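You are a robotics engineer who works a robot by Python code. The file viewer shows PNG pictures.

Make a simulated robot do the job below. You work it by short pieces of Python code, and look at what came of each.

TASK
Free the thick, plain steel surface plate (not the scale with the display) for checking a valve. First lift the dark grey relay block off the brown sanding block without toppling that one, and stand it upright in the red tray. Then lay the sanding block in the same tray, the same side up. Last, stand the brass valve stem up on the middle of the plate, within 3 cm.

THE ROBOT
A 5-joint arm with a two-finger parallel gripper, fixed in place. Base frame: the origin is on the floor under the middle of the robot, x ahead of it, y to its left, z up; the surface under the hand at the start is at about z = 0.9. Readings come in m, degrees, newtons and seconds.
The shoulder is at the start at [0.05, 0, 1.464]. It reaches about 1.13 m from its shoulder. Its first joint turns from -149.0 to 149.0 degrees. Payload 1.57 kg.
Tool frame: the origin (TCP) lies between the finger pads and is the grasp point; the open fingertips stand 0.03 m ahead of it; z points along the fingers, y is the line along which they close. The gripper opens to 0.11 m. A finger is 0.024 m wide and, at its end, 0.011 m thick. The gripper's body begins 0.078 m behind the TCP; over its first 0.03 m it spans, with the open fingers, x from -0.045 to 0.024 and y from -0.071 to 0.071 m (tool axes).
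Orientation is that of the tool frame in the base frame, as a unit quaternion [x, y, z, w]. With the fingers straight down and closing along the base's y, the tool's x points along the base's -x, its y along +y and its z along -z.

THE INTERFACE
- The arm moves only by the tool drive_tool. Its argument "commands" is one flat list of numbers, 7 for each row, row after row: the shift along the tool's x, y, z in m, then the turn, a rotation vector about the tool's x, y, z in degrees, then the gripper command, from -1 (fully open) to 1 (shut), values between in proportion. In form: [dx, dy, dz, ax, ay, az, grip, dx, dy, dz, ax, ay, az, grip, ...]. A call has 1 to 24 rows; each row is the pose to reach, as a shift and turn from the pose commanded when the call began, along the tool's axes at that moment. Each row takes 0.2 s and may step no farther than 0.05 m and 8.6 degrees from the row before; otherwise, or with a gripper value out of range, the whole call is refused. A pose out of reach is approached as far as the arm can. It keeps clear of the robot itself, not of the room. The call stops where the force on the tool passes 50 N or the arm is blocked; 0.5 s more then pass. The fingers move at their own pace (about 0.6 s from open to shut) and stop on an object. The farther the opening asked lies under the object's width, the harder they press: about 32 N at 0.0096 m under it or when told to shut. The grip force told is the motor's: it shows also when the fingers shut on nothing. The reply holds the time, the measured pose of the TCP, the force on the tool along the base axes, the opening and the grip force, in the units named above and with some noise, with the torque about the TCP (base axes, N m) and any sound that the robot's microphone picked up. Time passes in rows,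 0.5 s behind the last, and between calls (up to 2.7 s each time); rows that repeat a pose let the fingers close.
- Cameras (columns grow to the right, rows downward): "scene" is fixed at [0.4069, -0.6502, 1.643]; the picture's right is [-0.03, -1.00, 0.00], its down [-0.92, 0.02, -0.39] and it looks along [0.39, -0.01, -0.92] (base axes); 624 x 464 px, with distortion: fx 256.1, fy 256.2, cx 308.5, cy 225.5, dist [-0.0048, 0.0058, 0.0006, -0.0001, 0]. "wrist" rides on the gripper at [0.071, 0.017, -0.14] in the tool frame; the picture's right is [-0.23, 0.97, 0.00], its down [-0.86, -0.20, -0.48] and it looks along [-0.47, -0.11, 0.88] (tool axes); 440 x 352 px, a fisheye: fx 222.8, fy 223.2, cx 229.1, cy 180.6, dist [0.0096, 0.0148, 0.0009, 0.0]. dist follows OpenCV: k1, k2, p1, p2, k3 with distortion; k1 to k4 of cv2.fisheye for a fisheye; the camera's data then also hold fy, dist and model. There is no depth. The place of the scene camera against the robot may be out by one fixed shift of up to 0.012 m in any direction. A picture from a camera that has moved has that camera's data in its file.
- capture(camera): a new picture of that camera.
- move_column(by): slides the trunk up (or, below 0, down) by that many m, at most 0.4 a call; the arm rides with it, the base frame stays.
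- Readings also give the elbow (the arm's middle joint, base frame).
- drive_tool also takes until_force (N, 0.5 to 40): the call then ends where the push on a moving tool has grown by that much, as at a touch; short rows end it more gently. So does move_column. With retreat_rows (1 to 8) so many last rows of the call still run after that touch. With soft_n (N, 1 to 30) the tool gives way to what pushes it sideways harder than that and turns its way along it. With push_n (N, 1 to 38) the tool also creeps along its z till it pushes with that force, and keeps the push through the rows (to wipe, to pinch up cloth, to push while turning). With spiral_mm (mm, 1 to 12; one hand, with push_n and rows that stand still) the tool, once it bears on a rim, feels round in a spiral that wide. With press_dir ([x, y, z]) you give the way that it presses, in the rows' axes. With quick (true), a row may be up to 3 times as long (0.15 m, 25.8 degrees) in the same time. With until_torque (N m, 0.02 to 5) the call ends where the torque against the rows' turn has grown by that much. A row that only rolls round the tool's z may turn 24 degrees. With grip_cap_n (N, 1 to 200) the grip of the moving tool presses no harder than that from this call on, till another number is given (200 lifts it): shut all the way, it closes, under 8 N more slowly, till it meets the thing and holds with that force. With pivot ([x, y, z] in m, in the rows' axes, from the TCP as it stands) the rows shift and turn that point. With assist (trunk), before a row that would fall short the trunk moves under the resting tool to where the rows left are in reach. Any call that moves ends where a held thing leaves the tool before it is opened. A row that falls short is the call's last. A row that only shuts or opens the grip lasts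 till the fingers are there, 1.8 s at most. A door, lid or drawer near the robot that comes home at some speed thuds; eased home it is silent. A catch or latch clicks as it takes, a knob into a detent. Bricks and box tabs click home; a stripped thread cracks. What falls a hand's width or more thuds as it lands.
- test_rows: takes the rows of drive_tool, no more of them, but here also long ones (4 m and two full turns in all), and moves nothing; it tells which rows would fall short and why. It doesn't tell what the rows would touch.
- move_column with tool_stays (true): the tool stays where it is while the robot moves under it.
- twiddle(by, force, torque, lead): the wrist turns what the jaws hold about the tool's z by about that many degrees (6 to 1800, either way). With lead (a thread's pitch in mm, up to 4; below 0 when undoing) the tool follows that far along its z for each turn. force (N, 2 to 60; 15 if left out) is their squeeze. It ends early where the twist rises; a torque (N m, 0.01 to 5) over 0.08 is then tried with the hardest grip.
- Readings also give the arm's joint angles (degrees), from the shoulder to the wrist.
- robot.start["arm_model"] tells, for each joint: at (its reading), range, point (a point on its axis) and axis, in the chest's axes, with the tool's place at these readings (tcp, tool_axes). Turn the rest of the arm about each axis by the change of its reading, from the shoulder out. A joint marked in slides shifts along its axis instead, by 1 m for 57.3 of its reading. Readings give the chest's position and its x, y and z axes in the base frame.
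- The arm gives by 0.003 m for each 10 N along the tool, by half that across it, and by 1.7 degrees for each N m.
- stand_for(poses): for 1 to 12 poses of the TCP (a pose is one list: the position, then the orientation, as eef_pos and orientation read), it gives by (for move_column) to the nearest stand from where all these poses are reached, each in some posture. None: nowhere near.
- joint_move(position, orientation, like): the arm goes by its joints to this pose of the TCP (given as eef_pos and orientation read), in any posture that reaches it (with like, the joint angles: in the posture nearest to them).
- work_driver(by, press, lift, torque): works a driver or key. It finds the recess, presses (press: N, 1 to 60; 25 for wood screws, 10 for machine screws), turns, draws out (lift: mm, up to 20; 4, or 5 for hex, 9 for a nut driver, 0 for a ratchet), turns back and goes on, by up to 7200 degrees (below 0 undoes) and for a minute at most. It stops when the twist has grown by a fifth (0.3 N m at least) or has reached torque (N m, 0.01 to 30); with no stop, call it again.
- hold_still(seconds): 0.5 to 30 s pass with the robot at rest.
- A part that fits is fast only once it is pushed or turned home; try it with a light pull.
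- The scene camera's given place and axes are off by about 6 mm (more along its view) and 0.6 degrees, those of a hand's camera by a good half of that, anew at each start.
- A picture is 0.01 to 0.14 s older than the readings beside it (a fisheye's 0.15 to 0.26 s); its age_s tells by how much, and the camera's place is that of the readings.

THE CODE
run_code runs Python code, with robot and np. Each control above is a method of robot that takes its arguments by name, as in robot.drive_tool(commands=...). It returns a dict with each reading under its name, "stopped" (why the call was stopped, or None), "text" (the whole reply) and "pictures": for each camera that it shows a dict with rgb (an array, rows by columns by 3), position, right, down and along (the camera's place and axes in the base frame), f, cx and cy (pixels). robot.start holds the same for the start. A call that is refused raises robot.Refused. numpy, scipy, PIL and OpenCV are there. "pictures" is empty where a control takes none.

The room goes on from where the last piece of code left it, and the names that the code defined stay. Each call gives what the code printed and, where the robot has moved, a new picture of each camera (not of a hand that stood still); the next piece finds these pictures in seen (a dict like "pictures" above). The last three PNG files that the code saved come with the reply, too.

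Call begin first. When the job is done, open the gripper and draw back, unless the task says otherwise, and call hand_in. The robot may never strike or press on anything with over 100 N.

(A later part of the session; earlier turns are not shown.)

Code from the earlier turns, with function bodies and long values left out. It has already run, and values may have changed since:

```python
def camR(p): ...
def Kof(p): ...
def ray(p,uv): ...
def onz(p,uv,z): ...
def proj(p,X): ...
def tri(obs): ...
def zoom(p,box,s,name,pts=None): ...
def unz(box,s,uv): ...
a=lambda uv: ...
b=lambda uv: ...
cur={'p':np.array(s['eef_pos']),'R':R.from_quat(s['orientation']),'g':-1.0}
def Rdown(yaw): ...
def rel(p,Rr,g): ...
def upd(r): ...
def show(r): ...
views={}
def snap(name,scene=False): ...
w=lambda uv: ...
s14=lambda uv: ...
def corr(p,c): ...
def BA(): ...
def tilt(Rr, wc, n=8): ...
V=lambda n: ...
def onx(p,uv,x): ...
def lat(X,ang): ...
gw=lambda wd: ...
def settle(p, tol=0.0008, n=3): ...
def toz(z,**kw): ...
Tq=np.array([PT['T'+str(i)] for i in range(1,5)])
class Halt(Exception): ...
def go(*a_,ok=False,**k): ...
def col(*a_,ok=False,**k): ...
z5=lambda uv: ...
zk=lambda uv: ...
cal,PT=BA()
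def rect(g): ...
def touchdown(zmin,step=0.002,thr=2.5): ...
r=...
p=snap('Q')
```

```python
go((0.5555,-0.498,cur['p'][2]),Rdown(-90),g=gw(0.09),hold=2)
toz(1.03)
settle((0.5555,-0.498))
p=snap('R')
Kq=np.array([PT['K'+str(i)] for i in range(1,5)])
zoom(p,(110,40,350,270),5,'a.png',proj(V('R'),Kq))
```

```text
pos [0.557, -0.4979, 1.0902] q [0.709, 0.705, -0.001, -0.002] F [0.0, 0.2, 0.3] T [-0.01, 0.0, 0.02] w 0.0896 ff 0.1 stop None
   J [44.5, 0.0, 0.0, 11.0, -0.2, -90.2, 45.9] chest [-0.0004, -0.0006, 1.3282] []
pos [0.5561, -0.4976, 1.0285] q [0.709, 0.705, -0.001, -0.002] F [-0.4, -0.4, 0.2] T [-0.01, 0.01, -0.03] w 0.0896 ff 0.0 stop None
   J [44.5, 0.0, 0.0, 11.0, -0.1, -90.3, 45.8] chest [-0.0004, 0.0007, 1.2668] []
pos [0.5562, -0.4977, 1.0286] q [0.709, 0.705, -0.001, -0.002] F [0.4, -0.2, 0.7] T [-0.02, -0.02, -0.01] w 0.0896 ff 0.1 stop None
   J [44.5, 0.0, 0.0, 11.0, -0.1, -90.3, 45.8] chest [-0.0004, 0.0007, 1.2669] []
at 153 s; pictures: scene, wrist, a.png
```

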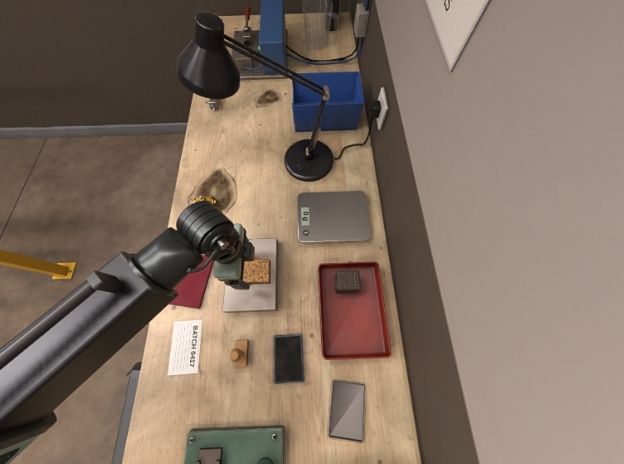

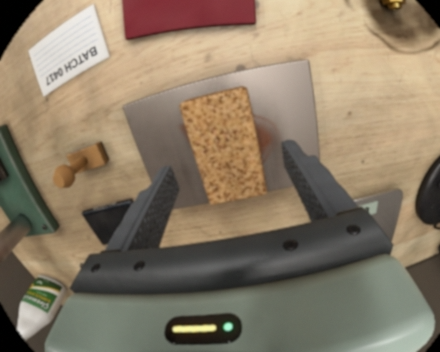

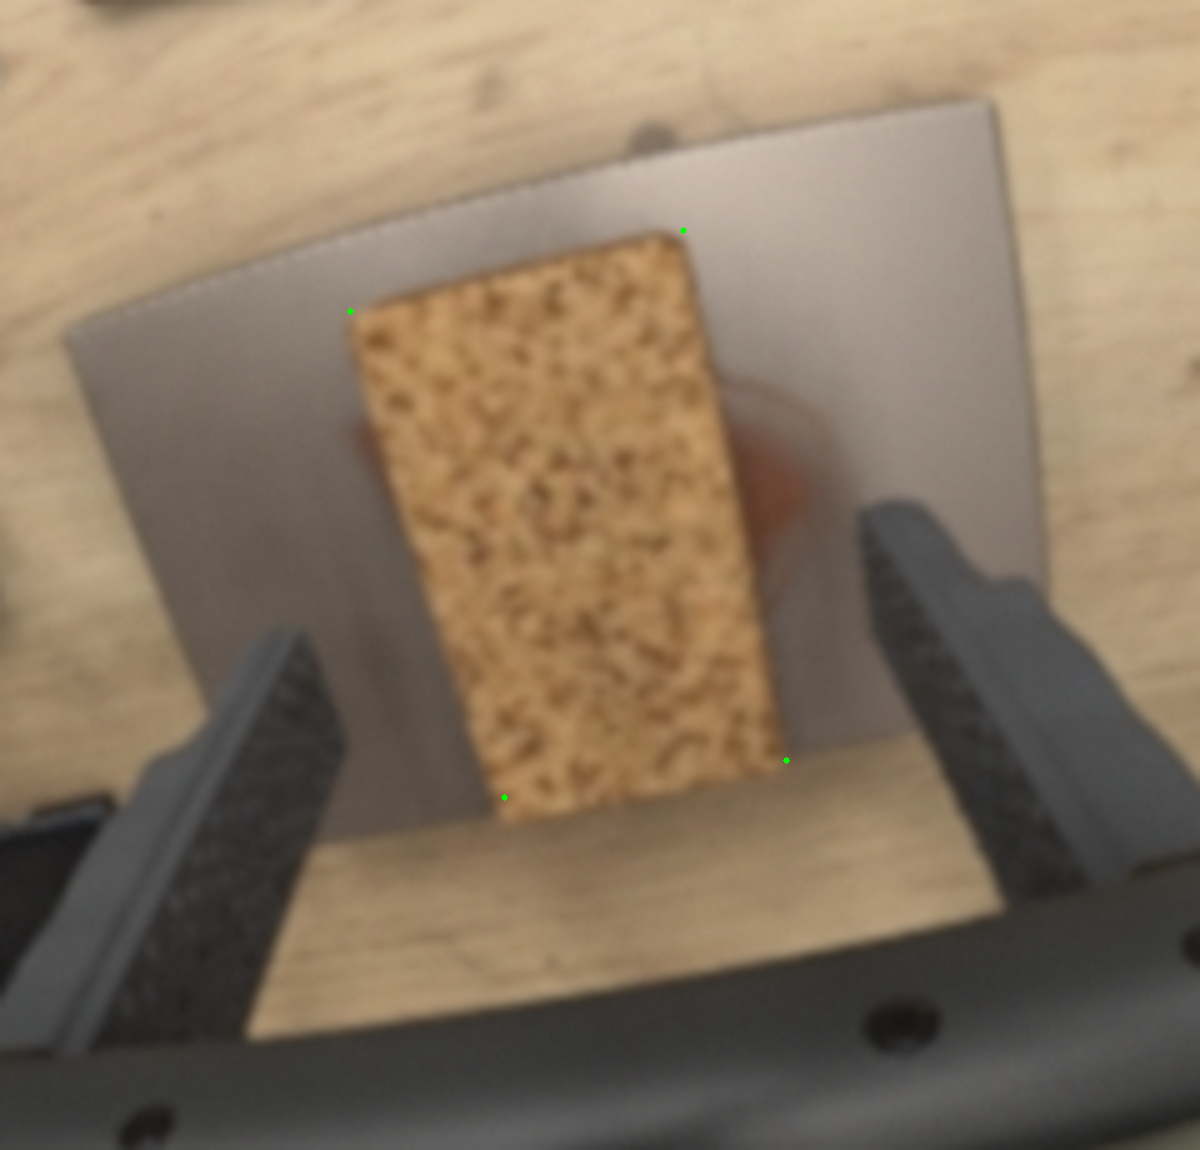

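```python
toz(0.981,until_force=4)
settle((0.5555,-0.498))
go(g=gw(0.072),hold=3)
go(g=1,hold=8)
zpick=cur['last']['eef_pos'][2];cpick=cur['last']['chest position'][2]
snap('R2')
col(0.018,until_force=15)
r=robot.hold_still(seconds=2);upd(r);show(r)
p=snap('R3'); zoom(views['R2'],(110,40,350,270),4,'a.png'); zoom(p,(110,40,350,270),4,'b.png')
```

```text
pos [0.5575, -0.4979, 0.9823] q [0.709, 0.705, -0.001, -0.002] F [-0.4, -0.8, 0.2] T [0.02, -0.01, -0.01] w 0.0896 ff 0.1 stop None
   J [44.5, 0.0, 0.0, 11.0, -0.1, -90.3, 45.8] chest [0.0004, 0.0001, 1.2204] []
pos [0.555, -0.4986, 0.9823] q [0.709, 0.705, -0.001, -0.002] F [0.1, -0.2, 0.1] T [0.0, -0.02, -0.02] w 0.0896 ff 0.0 stop None
   J [44.6, 0.0, 0.0, 11.0, -0.1, -90.3, 45.6] chest [0.0003, 0.0001, 1.2205] []
pos [0.5549, -0.4986, 0.9823] q [0.709, 0.705, -0.001, -0.002] F [-0.7, -0.1, 0.5] T [0.02, 0.0, -0.02] w 0.0716 ff 0.1 stop None
   J [44.6, 0.0, 0.0, 11.0, -0.1, -90.3, 45.6] chest [0.0003, 0.0001, 1.2205] []
pos [0.5549, -0.4986, 0.9823] q [0.709, 0.705, -0.001, -0.002] F [-0.1, -0.2, 0.1] T [0.03, -0.04, 0.03] w 0.061 ff 31.5 stop None
   J [44.6, 0.0, 0.0, 11.0, -0.1, -90.3, 45.6] chest [0.0003, 0.0001, 1.2205] []
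pos [0.5558, -0.4997, 1.0013] q [0.709, 0.705, -0.001, -0.002] F [0.0, -0.6, -0.2] T [-0.01, -0.01, -0.05] w 0.061 ff 32.5 stop None
   J [44.6, 0.0, 0.0, 11.0, -0.1, -90.3, 45.6] chest [-0.0007, 0.0003, 1.2384] []
pos [0.5558, -0.4997, 1.0011] q [0.709, 0.705, -0.001, -0.002] F [-0.3, -0.2, -0.8] T [-0.05, 0.0, -0.05] w 0.061 ff 31.5 stop None
   J [44.6, 0.0, 0.0, 11.0, -0.1, -90.3, 45.6] chest [-0.0006, 0.0003, 1.2383] []
at 166 s; pictures: scene, wrist, a.png, b.png
```

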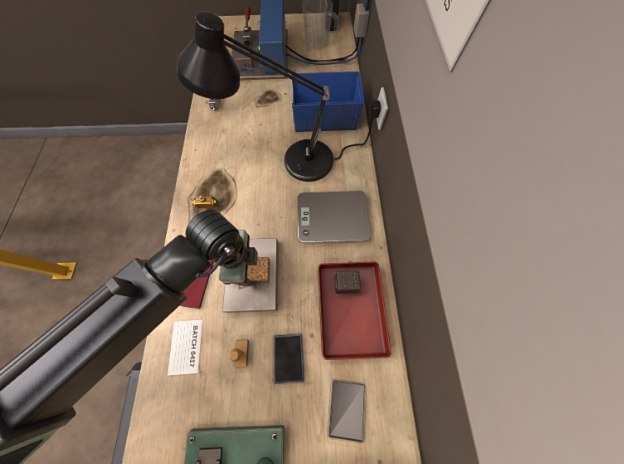

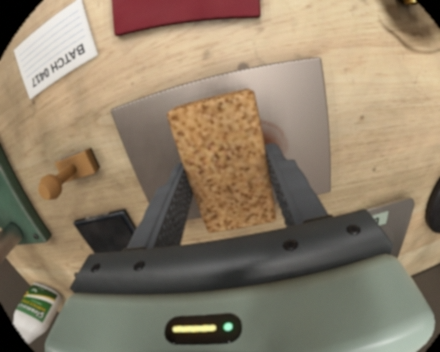

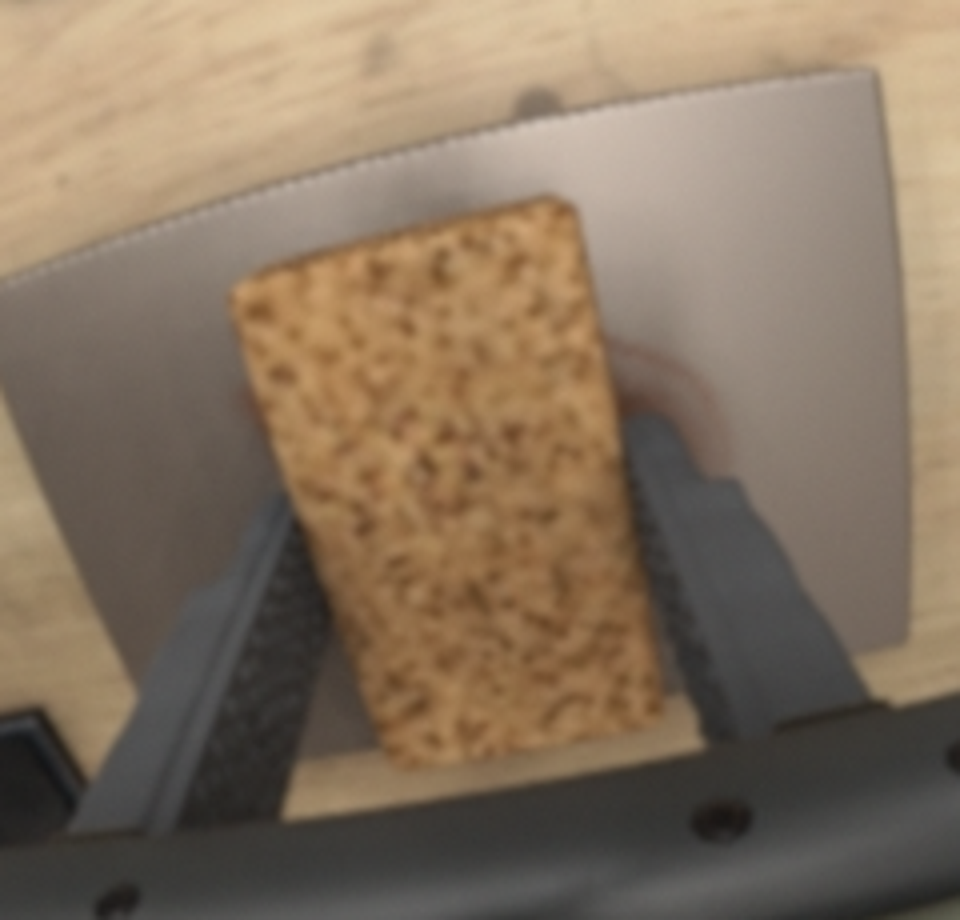

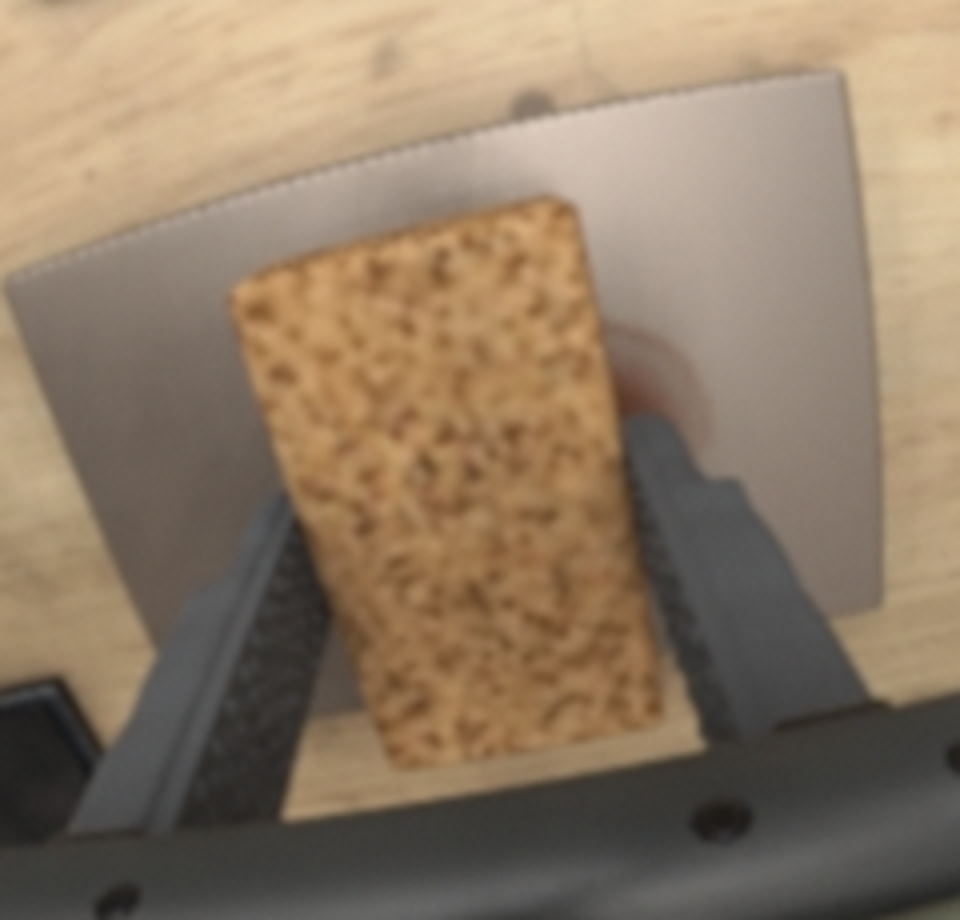

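```python
go((0.47,-0.62,cur['p'][2]),step=0.008,hold=2)
S1=robot.capture(camera='scene')['pictures']['scene'];views['S1']=S1
zoom(S1,(0,240,330,464),4,'a.png')
print(cur['last']['joint angles'],cur['last']['chest position'])
```

```text
pos [0.4721, -0.6218, 1.0006] q [0.709, 0.705, -0.001, -0.002] F [-0.3, 0.1, 0.0] T [0.0, 0.04, 0.01] w 0.061 ff 31.6 stop None
   J [55.8, 0.0, 0.0, 13.3, -0.2, -90.3, 34.5] chest [-0.0007, 0.0003, 1.2383] []
[55.8, 0.0, 0.0, 13.3, -0.2, -90.3, 34.5] [-0.0007, 0.0003, 1.2383]
at 171 s; pictures: scene, wrist, a.png
```

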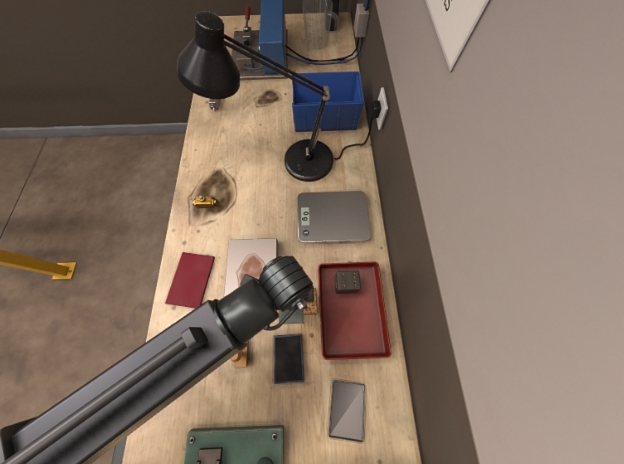

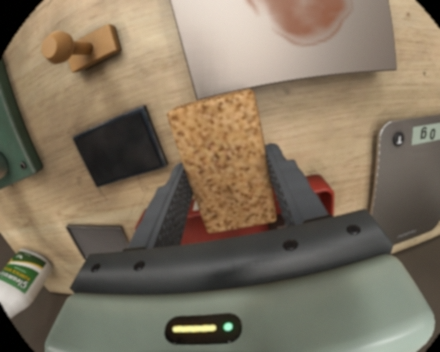

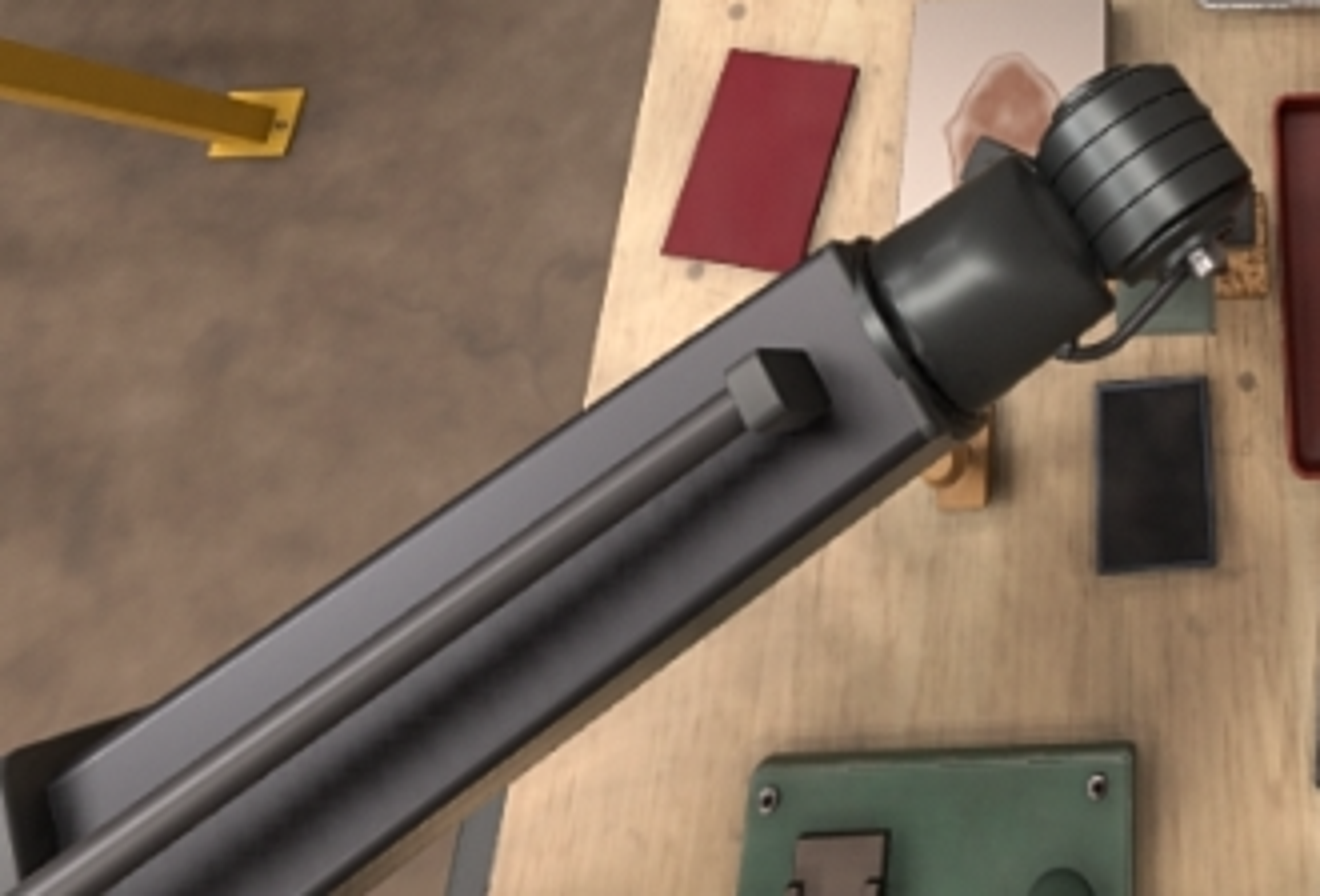

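```python
zs=lambda uv:unz((0,240),4,uv)
for h in [0.03,0.04,0.05]:
    print(h,'top',lat(onz(V('S1'),zs([(830,245),(945,435),(50,785),(335,893)]),1.2383+h),55.8).round(3).tolist(),'bot',lat(onz(V('S1'),zs([(405,893)]),1.2383-h),55.8).round(3).tolist())
print('housing',lat(onz(V('S1'),zs([(3,762)]),1.2383+0.055),55.8))
# housing in the earlier picture (trunk 1.183, 52.1 deg)
print('housing2',lat(onz(V('S'),[(36,400),(62,446)],1.183+0.055),52.1),lat(onz(V('S'),[(116,431)],1.183-0.055),52.1))
for ang in [62,63,63.5,64]:
    print(ang,lat([[0.163,-0.402],[0.125,-0.425],[0.125,-0.388],[0.125,-0.35]],ang).round(3).tolist())
```

```text
0.03 top [[0.646, 0.041], [0.649, -0.037], [0.389, 0.039], [0.448, -0.036]] bot [[0.42, -0.044]]
0.04 top [[0.649, 0.038], [0.652, -0.038], [0.398, 0.036], [0.456, -0.038]] bot [[0.412, -0.043]]
0.05 top [[0.652, 0.034], [0.654, -0.039], [0.408, 0.033], [0.464, -0.039]] bot [[0.405, -0.042]]
housing [[0.4032 0.0447]]
housing2 [[ 0.3974  0.0452]
 [ 0.407  -0.0268]] [[ 0.392  -0.0377]]
62 [[0.408, -0.089], [0.41, -0.133], [0.378, -0.116], [0.344, -0.098]]
63 [[0.409, -0.082], [0.413, -0.126], [0.38, -0.109], [0.346, -0.092]]
63.5 [[0.41, -0.078], [0.414, -0.123], [0.381, -0.106], [0.347, -0.089]]
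64 [[0.411, -0.075], [0.415, -0.119], [0.382, -0.103], [0.347, -0.086]]
at 171 s; pictures: none, as the robot has not moved
```

```python
go((0.44,-0.68,cur['p'][2]),step=0.006,hold=1,until_force=8)
go((0.431,-0.767,cur['p'][2]),step=0.006,hold=2,until_force=8)
settle((0.431,-0.769))
p=snap('T')
foot=np.array([[0.431+sx*.031,-0.769+sy*.055,0.909] for sx in(-1,1) for sy in (-1,1)])
zoom(p,(60,0,400,270),4,'a.png',proj(V('T'),np.r_[Tq,foot]))
```

```text
pos [0.4387, -0.68, 1.0005] q [0.709, 0.705, -0.001, -0.002] F [-0.2, -0.1, -0.1] T [-0.03, 0.03, 0.0] w 0.061 ff 31.9 stop None
   J [60.1, 0.0, 0.0, 15.2, -0.2, -90.3, 30.1] chest [-0.0006, 0.0002, 1.2383] []
pos [0.4316, -0.7668, 1.0009] q [0.709, 0.705, -0.001, -0.002] F [-0.2, 0.0, 0.0] T [0.01, -0.01, -0.02] w 0.061 ff 32.3 stop None
   J [63.5, 0.0, 0.0, 19.3, -0.2, -90.2, 26.7] chest [-0.0007, 0.0002, 1.2383] []
pos [0.4312, -0.7679, 1.0001] q [0.709, 0.705, -0.001, -0.002] F [0.1, 0.0, -1.2] T [-0.01, -0.01, 0.02] w 0.061 ff 32.3 stop None
   J [63.6, 0.0, 0.0, 19.4, -0.2, -90.2, 26.7] chest [-0.0007, 0.0002, 1.2383] []
at 182 s; pictures: scene, wrist, a.png
```

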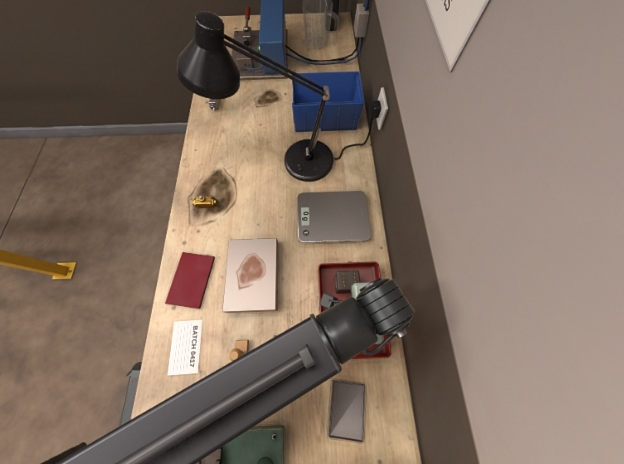

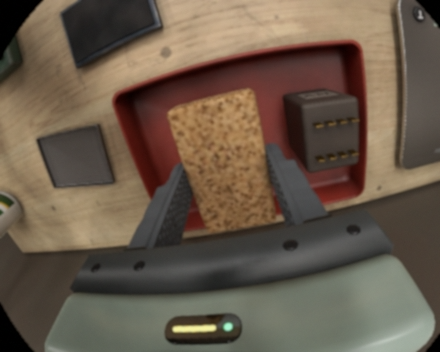

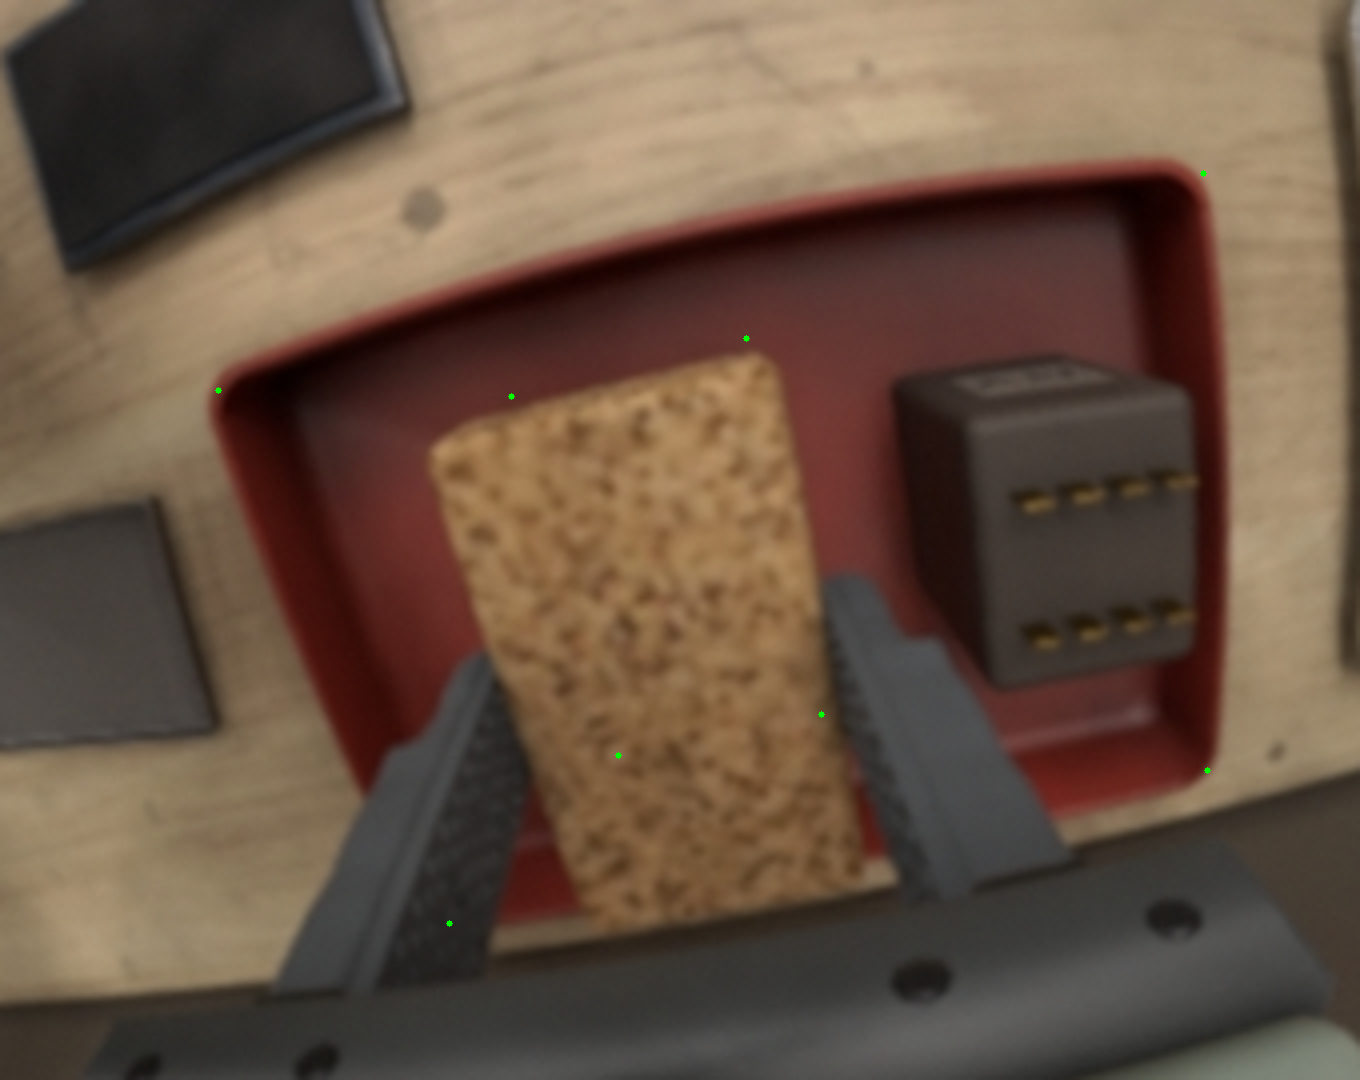

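```python
toz(0.955,until_force=4)
td=touchdown(0.938)
print(td,cpick-cur['last']['chest position'][2])
```

```text
pos [0.4312, -0.7675, 0.9549] q [0.709, 0.705, -0.001, -0.002] F [0.0, 0.1, -0.3] T [-0.03, 0.02, 0.01] w 0.061 ff 32.1 stop None
   J [63.5, 0.0, 0.0, 19.4, -0.2, -90.2, 26.7] chest [-0.0003, -0.0012, 1.1931] []
[0.4311, -0.7679, 0.9533] [-1.0, -0.5, -0.4] 1.1913 0.061 None
[0.4315, -0.768, 0.9516] [-0.1, -0.1, -0.2] 1.1893 0.061 None
[0.4305, -0.7691, 0.9493] [-0.2, 0.4, 0.1] 1.1875 0.061 None
[0.4307, -0.7693, 0.9474] [0.2, 0.1, -0.5] 1.1855 0.061 None
[0.4309, -0.7681, 0.9474] [0.1, 0.7, 2.9] 1.1839 0.061 the force on the tool changed by as much as was asked; the commanded pose is now the measured one
True 0.036599999999999966
at 194 s; pictures: scene, wrist
```

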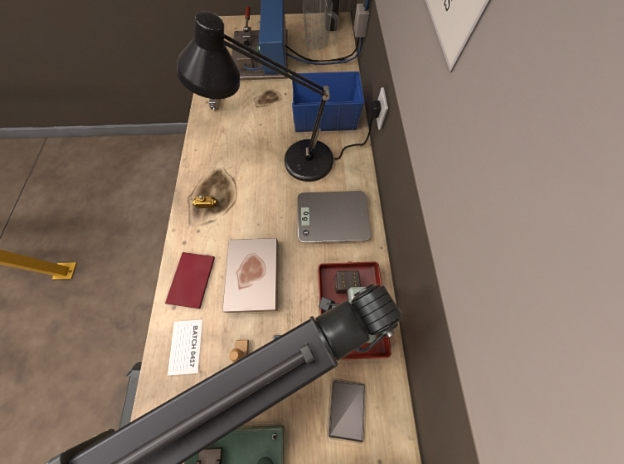

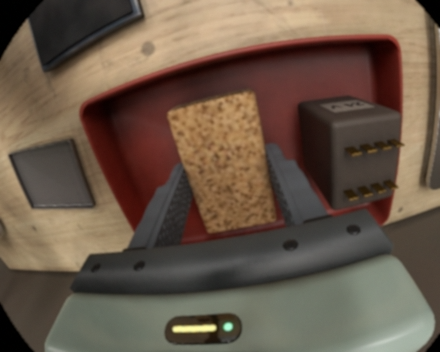

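```python
go(g=gw(0.072),hold=5)
toz(1.05,until_force=5)
p=snap('U'); zoom(p,(60,0,400,270),3,'a.png')
go((0.56,-0.55,cur['p'][2]),hold=1)
go((0.72,-0.335,cur['p'][2]),Rdown(0),g=gw(0.09),hold=2)
p=snap('V1'); zoom(p,(160,110,300,240),8,'b.png')
```

```text
pos [0.4309, -0.7681, 0.9472] q [0.709, 0.705, 0.0, -0.002] F [0.4, 0.2, 0.1] T [-0.01, -0.03, 0.03] w 0.0719 ff 0.0 stop None
   J [63.6, 0.0, 0.0, 19.4, -0.2, -90.2, 26.7] chest [-0.0003, -0.0002, 1.1839] []
pos [0.431, -0.769, 1.0489] q [0.709, 0.705, 0.0, -0.002] F [0.1, 0.0, -1.2] T [0.02, 0.0, 0.02] w 0.0719 ff 0.0 stop None
   J [63.6, 0.0, 0.0, 19.4, -0.2, -90.2, 26.7] chest [0.0013, -0.0011, 1.2869] []
pos [0.5618, -0.5505, 1.0497] q [0.709, 0.705, -0.001, -0.002] F [-0.1, 0.3, 0.3] T [-0.03, -0.01, 0.02] w 0.0719 ff 0.1 stop None
   J [47.1, 0.0, 0.0, 13.3, -0.2, -90.2, 43.2] chest [0.0014, -0.001, 1.2869] []
pos [0.7206, -0.3356, 1.0495] q [0.002, 1.0, 0.0, -0.004] F [0.4, 0.4, -0.3] T [-0.04, -0.04, 0.01] w 0.0896 ff 0.0 stop None
   J [26.5, 0.0, 0.0, 13.3, -0.2, -90.3, -26.3] chest [0.0013, -0.0011, 1.2869] []
at 210 s; pictures: scene, wrist, a.png, b.png
```

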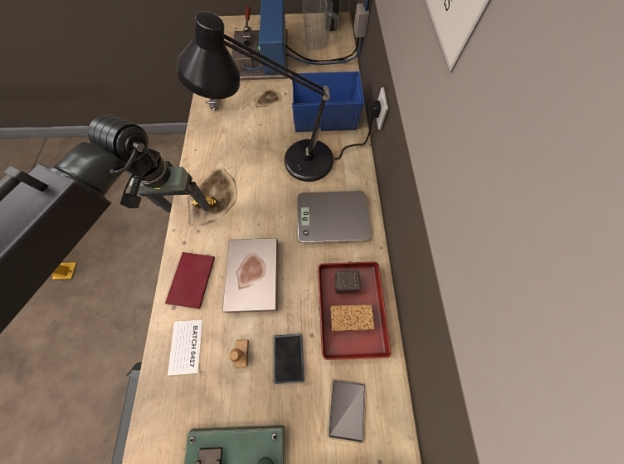

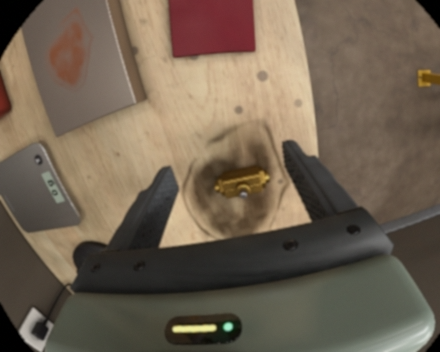

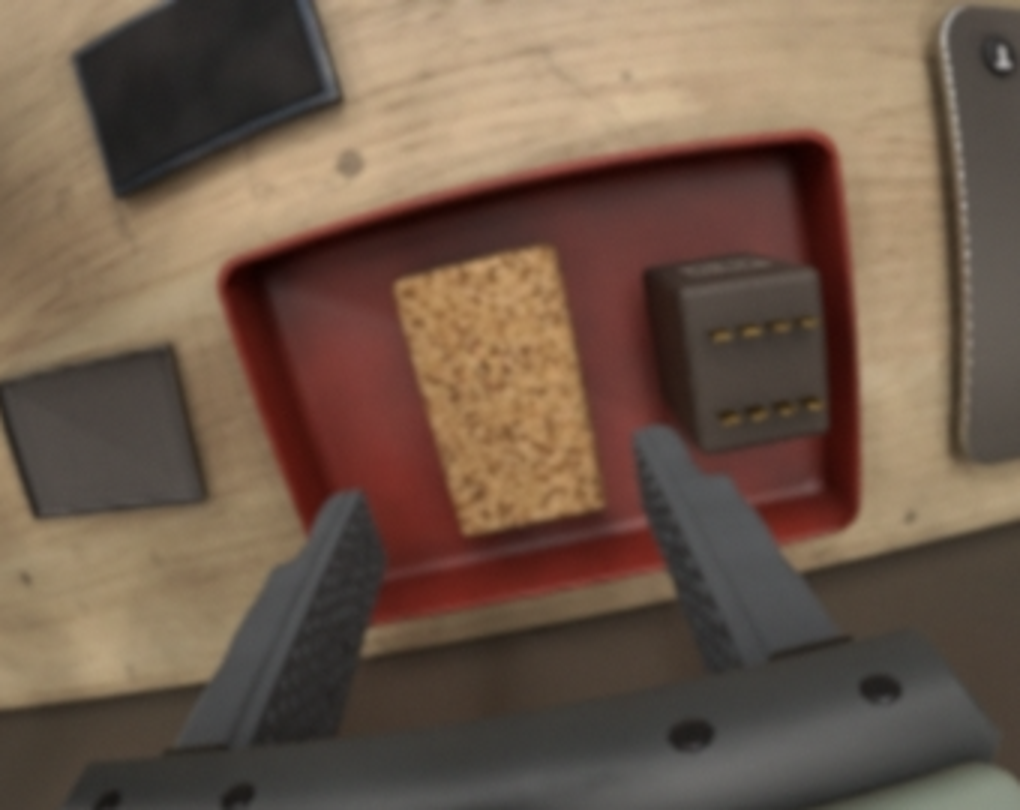

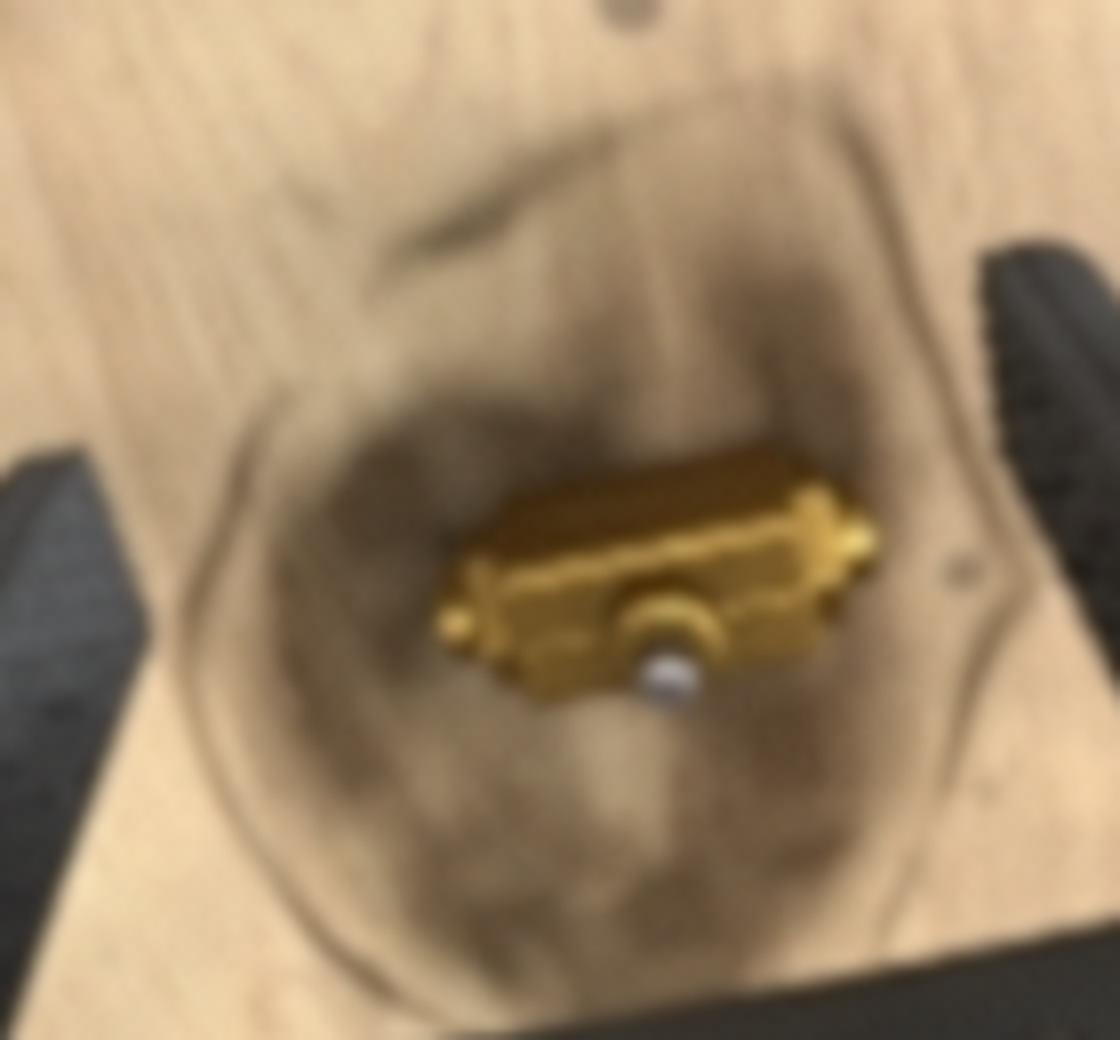

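```python
toz(1.015)
go((0.79,-0.335,cur['p'][2]),Rdown(0),hold=2,step=0.015); p=snap('V2'); zoom(p,(170,90,290,200),9,'a.png')
go(None,Rdown(-90),hold=2); p=snap('V3'); zoom(p,(170,90,290,200),9,'b.png')
go((0.79,-0.275,cur['p'][2]),hold=2,step=0.015); p=snap('V4'); zoom(p,(180,130,300,240),9,'c.png')
```

```text
pos [0.7216, -0.3361, 1.0135] q [0.002, 1.0, 0.0, -0.004] F [0.1, 0.6, -0.4] T [0.03, -0.03, 0.0] w 0.0896 ff 0.1 stop None
   J [26.5, 0.0, 0.0, 13.3, -0.1, -90.3, -26.2] chest [0.0001, 0.0011, 1.2516] []
pos [0.7907, -0.3379, 1.014] q [0.002, 1.0, 0.0, -0.004] F [0.1, 0.3, 0.1] T [-0.03, -0.02, -0.01] w 0.0896 ff 0.1 stop None
   J [24.4, 0.0, 0.0, 17.0, -0.2, -90.4, -24.1] chest [-0.0005, 0.0004, 1.2523] []
pos [0.7916, -0.3353, 1.0149] q [0.71, 0.704, -0.003, -0.003] F [0.8, 0.1, 0.3] T [0.03, -0.01, 0.02] w 0.0896 ff 0.0 stop None
   J [24.3, 0.0, 0.0, 17.0, -0.1, -90.4, 66.1] chest [-0.0004, 0.0003, 1.2523] []
pos [0.7922, -0.2767, 1.0142] q [0.709, 0.705, -0.003, -0.003] F [-0.5, -0.2, 0.2] T [0.0, 0.01, 0.02] w 0.0896 ff 0.0 stop None
   J [20.4, 0.0, 0.0, 15.7, -0.2, -90.4, 70.0] chest [-0.0004, 0.0004, 1.2523] []
at 218 s; pictures: scene, wrist, a.png, b.png, c.png
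```

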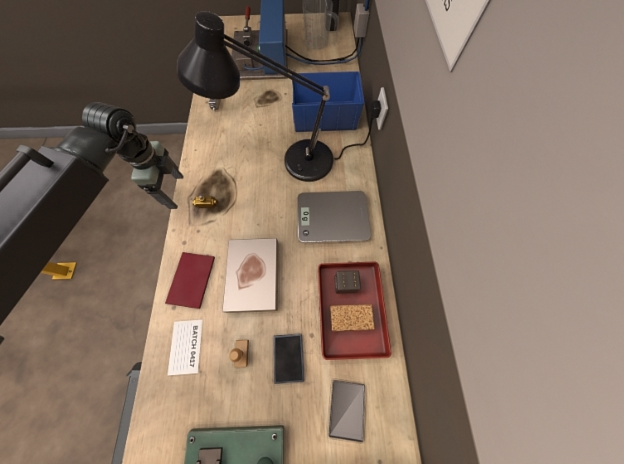

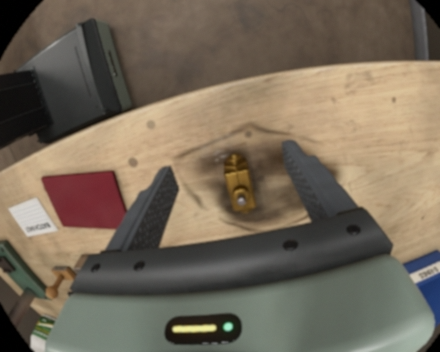

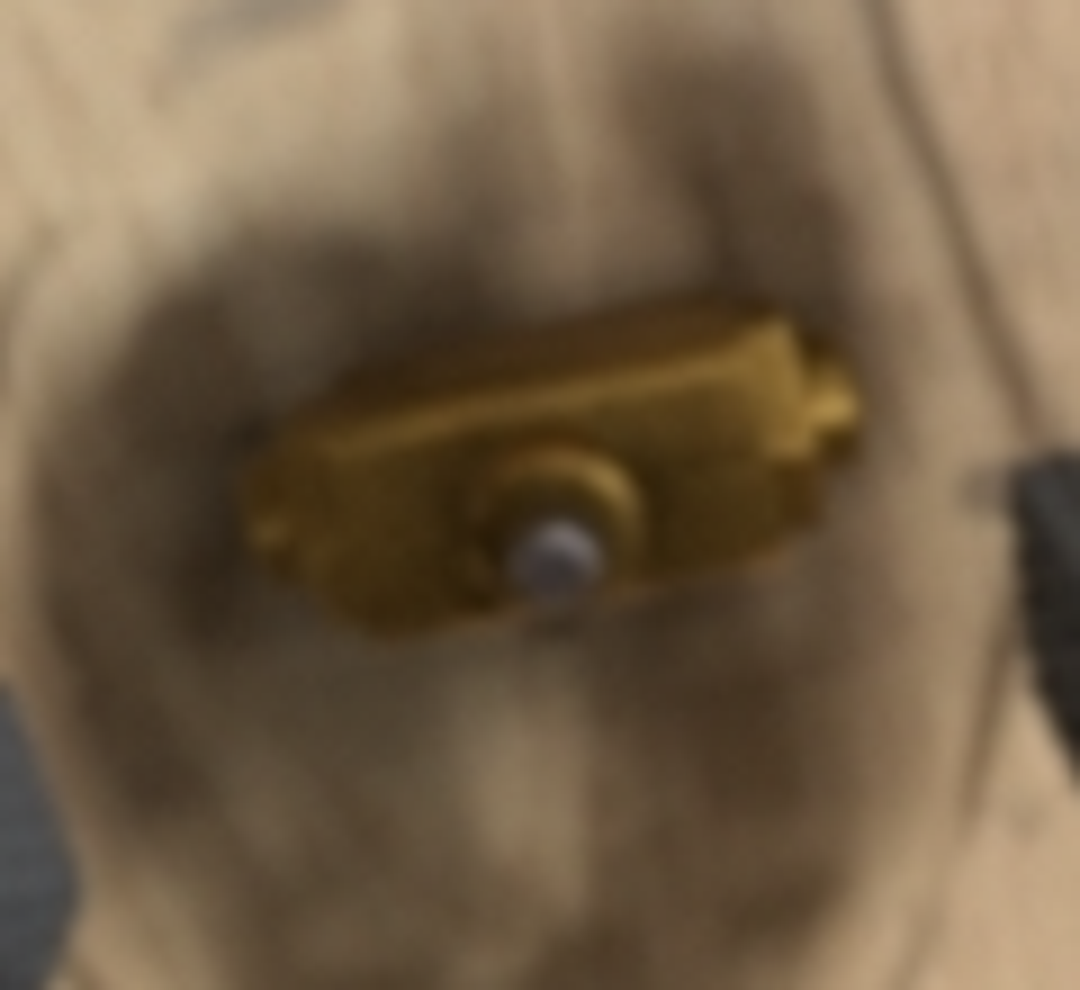

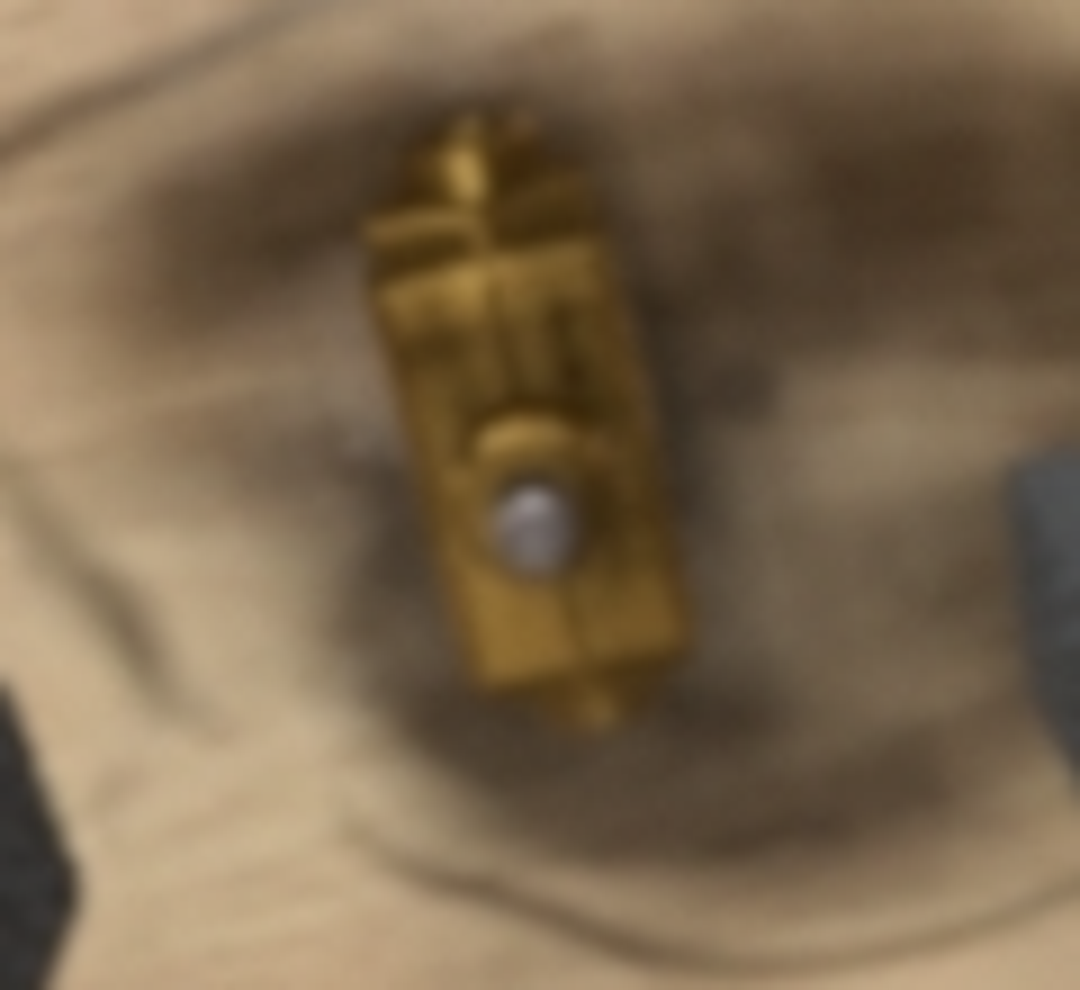

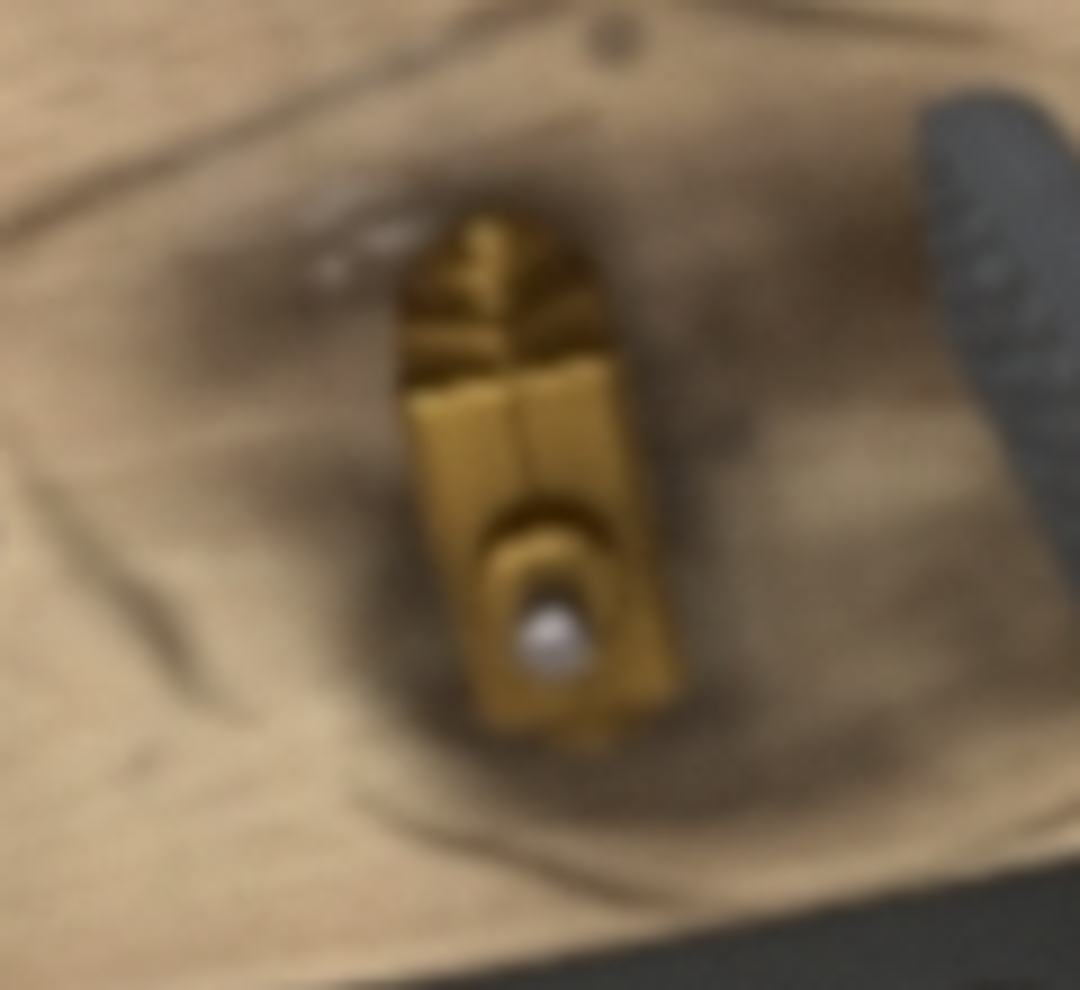

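```python
v1=lambda uv:unz((160,110),8,uv);v2=lambda uv:unz((170,90),9,uv);v4=lambda uv:unz((180,130),9,uv)
stem=tri([(V('V1'),v1((668,678))),(V('V2'),v2((556,560))),(V('V3'),v2((535,527))),(V('V4'),v4((553,640))),(V('S'),unz((180,180),20,(412,335)))]);print('stem',stem)
c1=tri([(V('V3'),v2((378,293))),(V('V4'),v4((410,398))),(V('V2'),v2((752,345))),(V('V1'),v1((790,512)))]);print(c1)
c2=tri([(V('V3'),v2((603,242))),(V('V4'),v4((615,355))),(V('V2'),v2((795,562))),(V('V1'),v1((815,640)))]);print(c2)
c3=tri([(V('V3'),v2((695,650))),(V('V4'),v4((688,695))),(V('V2'),v2((375,645))),(V('V1'),v1((535,702)))]);print(c3)
c4=tri([(V('V3'),v2((478,692))),(V('V4'),v4((487,735))),(V('V2'),v2((325,445))),(V('V1'),v1((505,585)))]);print(c4)
C=np.array([c1[0],c2[0],c3[0],c4[0]]);print(C.mean(0))
e=(C[0]+C[1]-C[2]-C[3]);print('yaw',np.degrees(np.arctan2(-e[0],e[1])))
for n,f,pts in [('V3',v2,[(378,293),(603,242),(695,650),(478,692)]),('V4',v4,[(410,398),(615,355),(688,695),(487,735)])]:
    D=onz(V(n),f(pts),C[:,2].mean());e=(D[0]+D[1]-D[2]-D[3]);print(n,D.mean(0),np.degrees(np.arctan2(-e[0],e[1])))
```

```text
stem (array([ 0.7934, -0.3343,  0.9577]), [array([ 0. , -0.1]), array([-0.4, -0.1]), array([-0.8, -0. ]), array([ 0.4, -0.3]), array([ 0. , -0.2])])
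(array([ 0.7813, -0.31  ,  0.9367]), [array([-0.7, -0.7]), array([ 0.1, -0. ]), array([-1.5,  0.4]), array([0.6, 0.2])])
(array([ 0.8069, -0.3101,  0.9363]), [array([-0.7, -0.9]), array([ 0.2, -0.1]), array([-1.7, -0.7]), array([0.6, 0.9])])
(array([ 0.8064, -0.3594,  0.9381]), [array([-1. , -1.1]), array([-0.3, -0.5]), array([-0.7,  0.4]), array([-0.5,  1. ])])
(array([ 0.7805, -0.3575,  0.9421]), [array([-1.1, -0.6]), array([ 0.4, -0.1]), array([-0.4,  0.5]), array([-0.2,  0.2])])
[ 0.7938 -0.3342  0.9383]
yaw -0.7623054333210372
V3 [ 0.7944 -0.3355  0.9383] -0.7698921949295249
V4 [ 0.7935 -0.3347  0.9383] -1.1090090883745354
at 218 s; pictures: none, as the robot has not moved
```

```python
go((0.7937-0.0015,-0.3345+0.001,cur['p'][2]),Rdown(-90.5),g=gw(0.06),hold=3,step=0.015)
settle((0.7937,-0.3345))
toz(0.941,until_force=4)
settle((0.7937,-0.3345))
p=snap('V5'); zoom(p,(150,110,320,260),6,'a.png')
go(g=gw(0.036),hold=3)
go(g=1,hold=8)
zpick=cur['last']['eef_pos'][2];cpick=cur['last']['chest position'][2]
p=snap('V6'); zoom(p,(150,110,320,260),6,'b.png')
col(0.012,until_force=15)
r=robot.hold_still(seconds=2);upd(r);show(r)
p=snap('V7'); zoom(p,(150,110,320,260),6,'c.png')
```

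```text
pos [0.7954, -0.3334, 1.0155] q [0.712, 0.702, -0.002, -0.005] F [0.0, -0.2, -0.5] T [-0.02, 0.03, -0.01] w 0.0598 ff 0.1 stop None
   J [24.2, 0.0, 0.0, 17.1, 0.0, -90.5, 66.7] chest [-0.0004, 0.0004, 1.2523] []
pos [0.7954, -0.3343, 1.0147] q [0.712, 0.702, -0.002, -0.005] F [-0.8, -0.4, 0.7] T [0.01, 0.01, 0.01] w 0.0598 ff 0.0 stop None
   J [24.2, 0.0, 0.0, 17.1, 0.0, -90.5, 66.7] chest [-0.0004, 0.0004, 1.2523] []
pos [0.7953, -0.3351, 0.9412] q [0.712, 0.702, -0.002, -0.005] F [0.2, 0.1, 0.7] T [0.03, -0.02, -0.04] w 0.0598 ff 0.1 stop None
   J [24.2, 0.0, 0.0, 17.1, 0.0, -90.5, 66.7] chest [-0.0005, 0.0008, 1.1794] []
pos [0.7933, -0.3348, 0.941] q [0.712, 0.702, -0.002, -0.005] F [0.1, 0.1, -0.4] T [-0.02, 0.02, -0.01] w 0.0598 ff 0.1 stop None
   J [24.2, 0.0, 0.0, 17.0, 0.0, -90.5, 66.6] chest [-0.0005, 0.0008, 1.1794] []
pos [0.7933, -0.3348, 0.9411] q [0.712, 0.702, -0.002, -0.005] F [0.1, -0.3, -0.6] T [0.02, -0.03, 0.03] w 0.0359 ff 0.1 stop None
   J [24.2, 0.0, 0.0, 17.1, 0.0, -90.5, 66.6] chest [-0.0005, 0.0008, 1.1794] []
pos [0.7933, -0.3348, 0.9411] q [0.712, 0.702, -0.001, -0.004] F [0.3, -0.3, 0.5] T [0.01, -0.05, 0.0] w 0.0277 ff 32.3 stop None
   J [24.2, 0.0, 0.0, 17.0, 0.0, -90.4, 66.6] chest [-0.0006, 0.0008, 1.1794] []
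pos [0.7943, -0.3349, 0.9534] q [0.712, 0.702, -0.002, -0.005] F [-0.5, -0.5, -3.8] T [0.0, 0.0, 0.02] w 0.0277 ff 32.3 stop None
   J [24.2, 0.0, 0.0, 17.1, 0.0, -90.5, 66.6] chest [-0.0, -0.001, 1.1928] []
pos [0.7943, -0.3348, 0.9534] q [0.712, 0.702, -0.002, -0.005] F [0.3, 0.0, -3.8] T [0.0, 0.03, 0.0] w 0.0277 ff 32.4 stop None
   J [24.2, 0.0, 0.0, 17.1, 0.0, -90.5, 66.6] chest [-0.0, -0.001, 1.1928] []
at 240 s; pictures: scene, wrist, a.png, b.png, c.png
```

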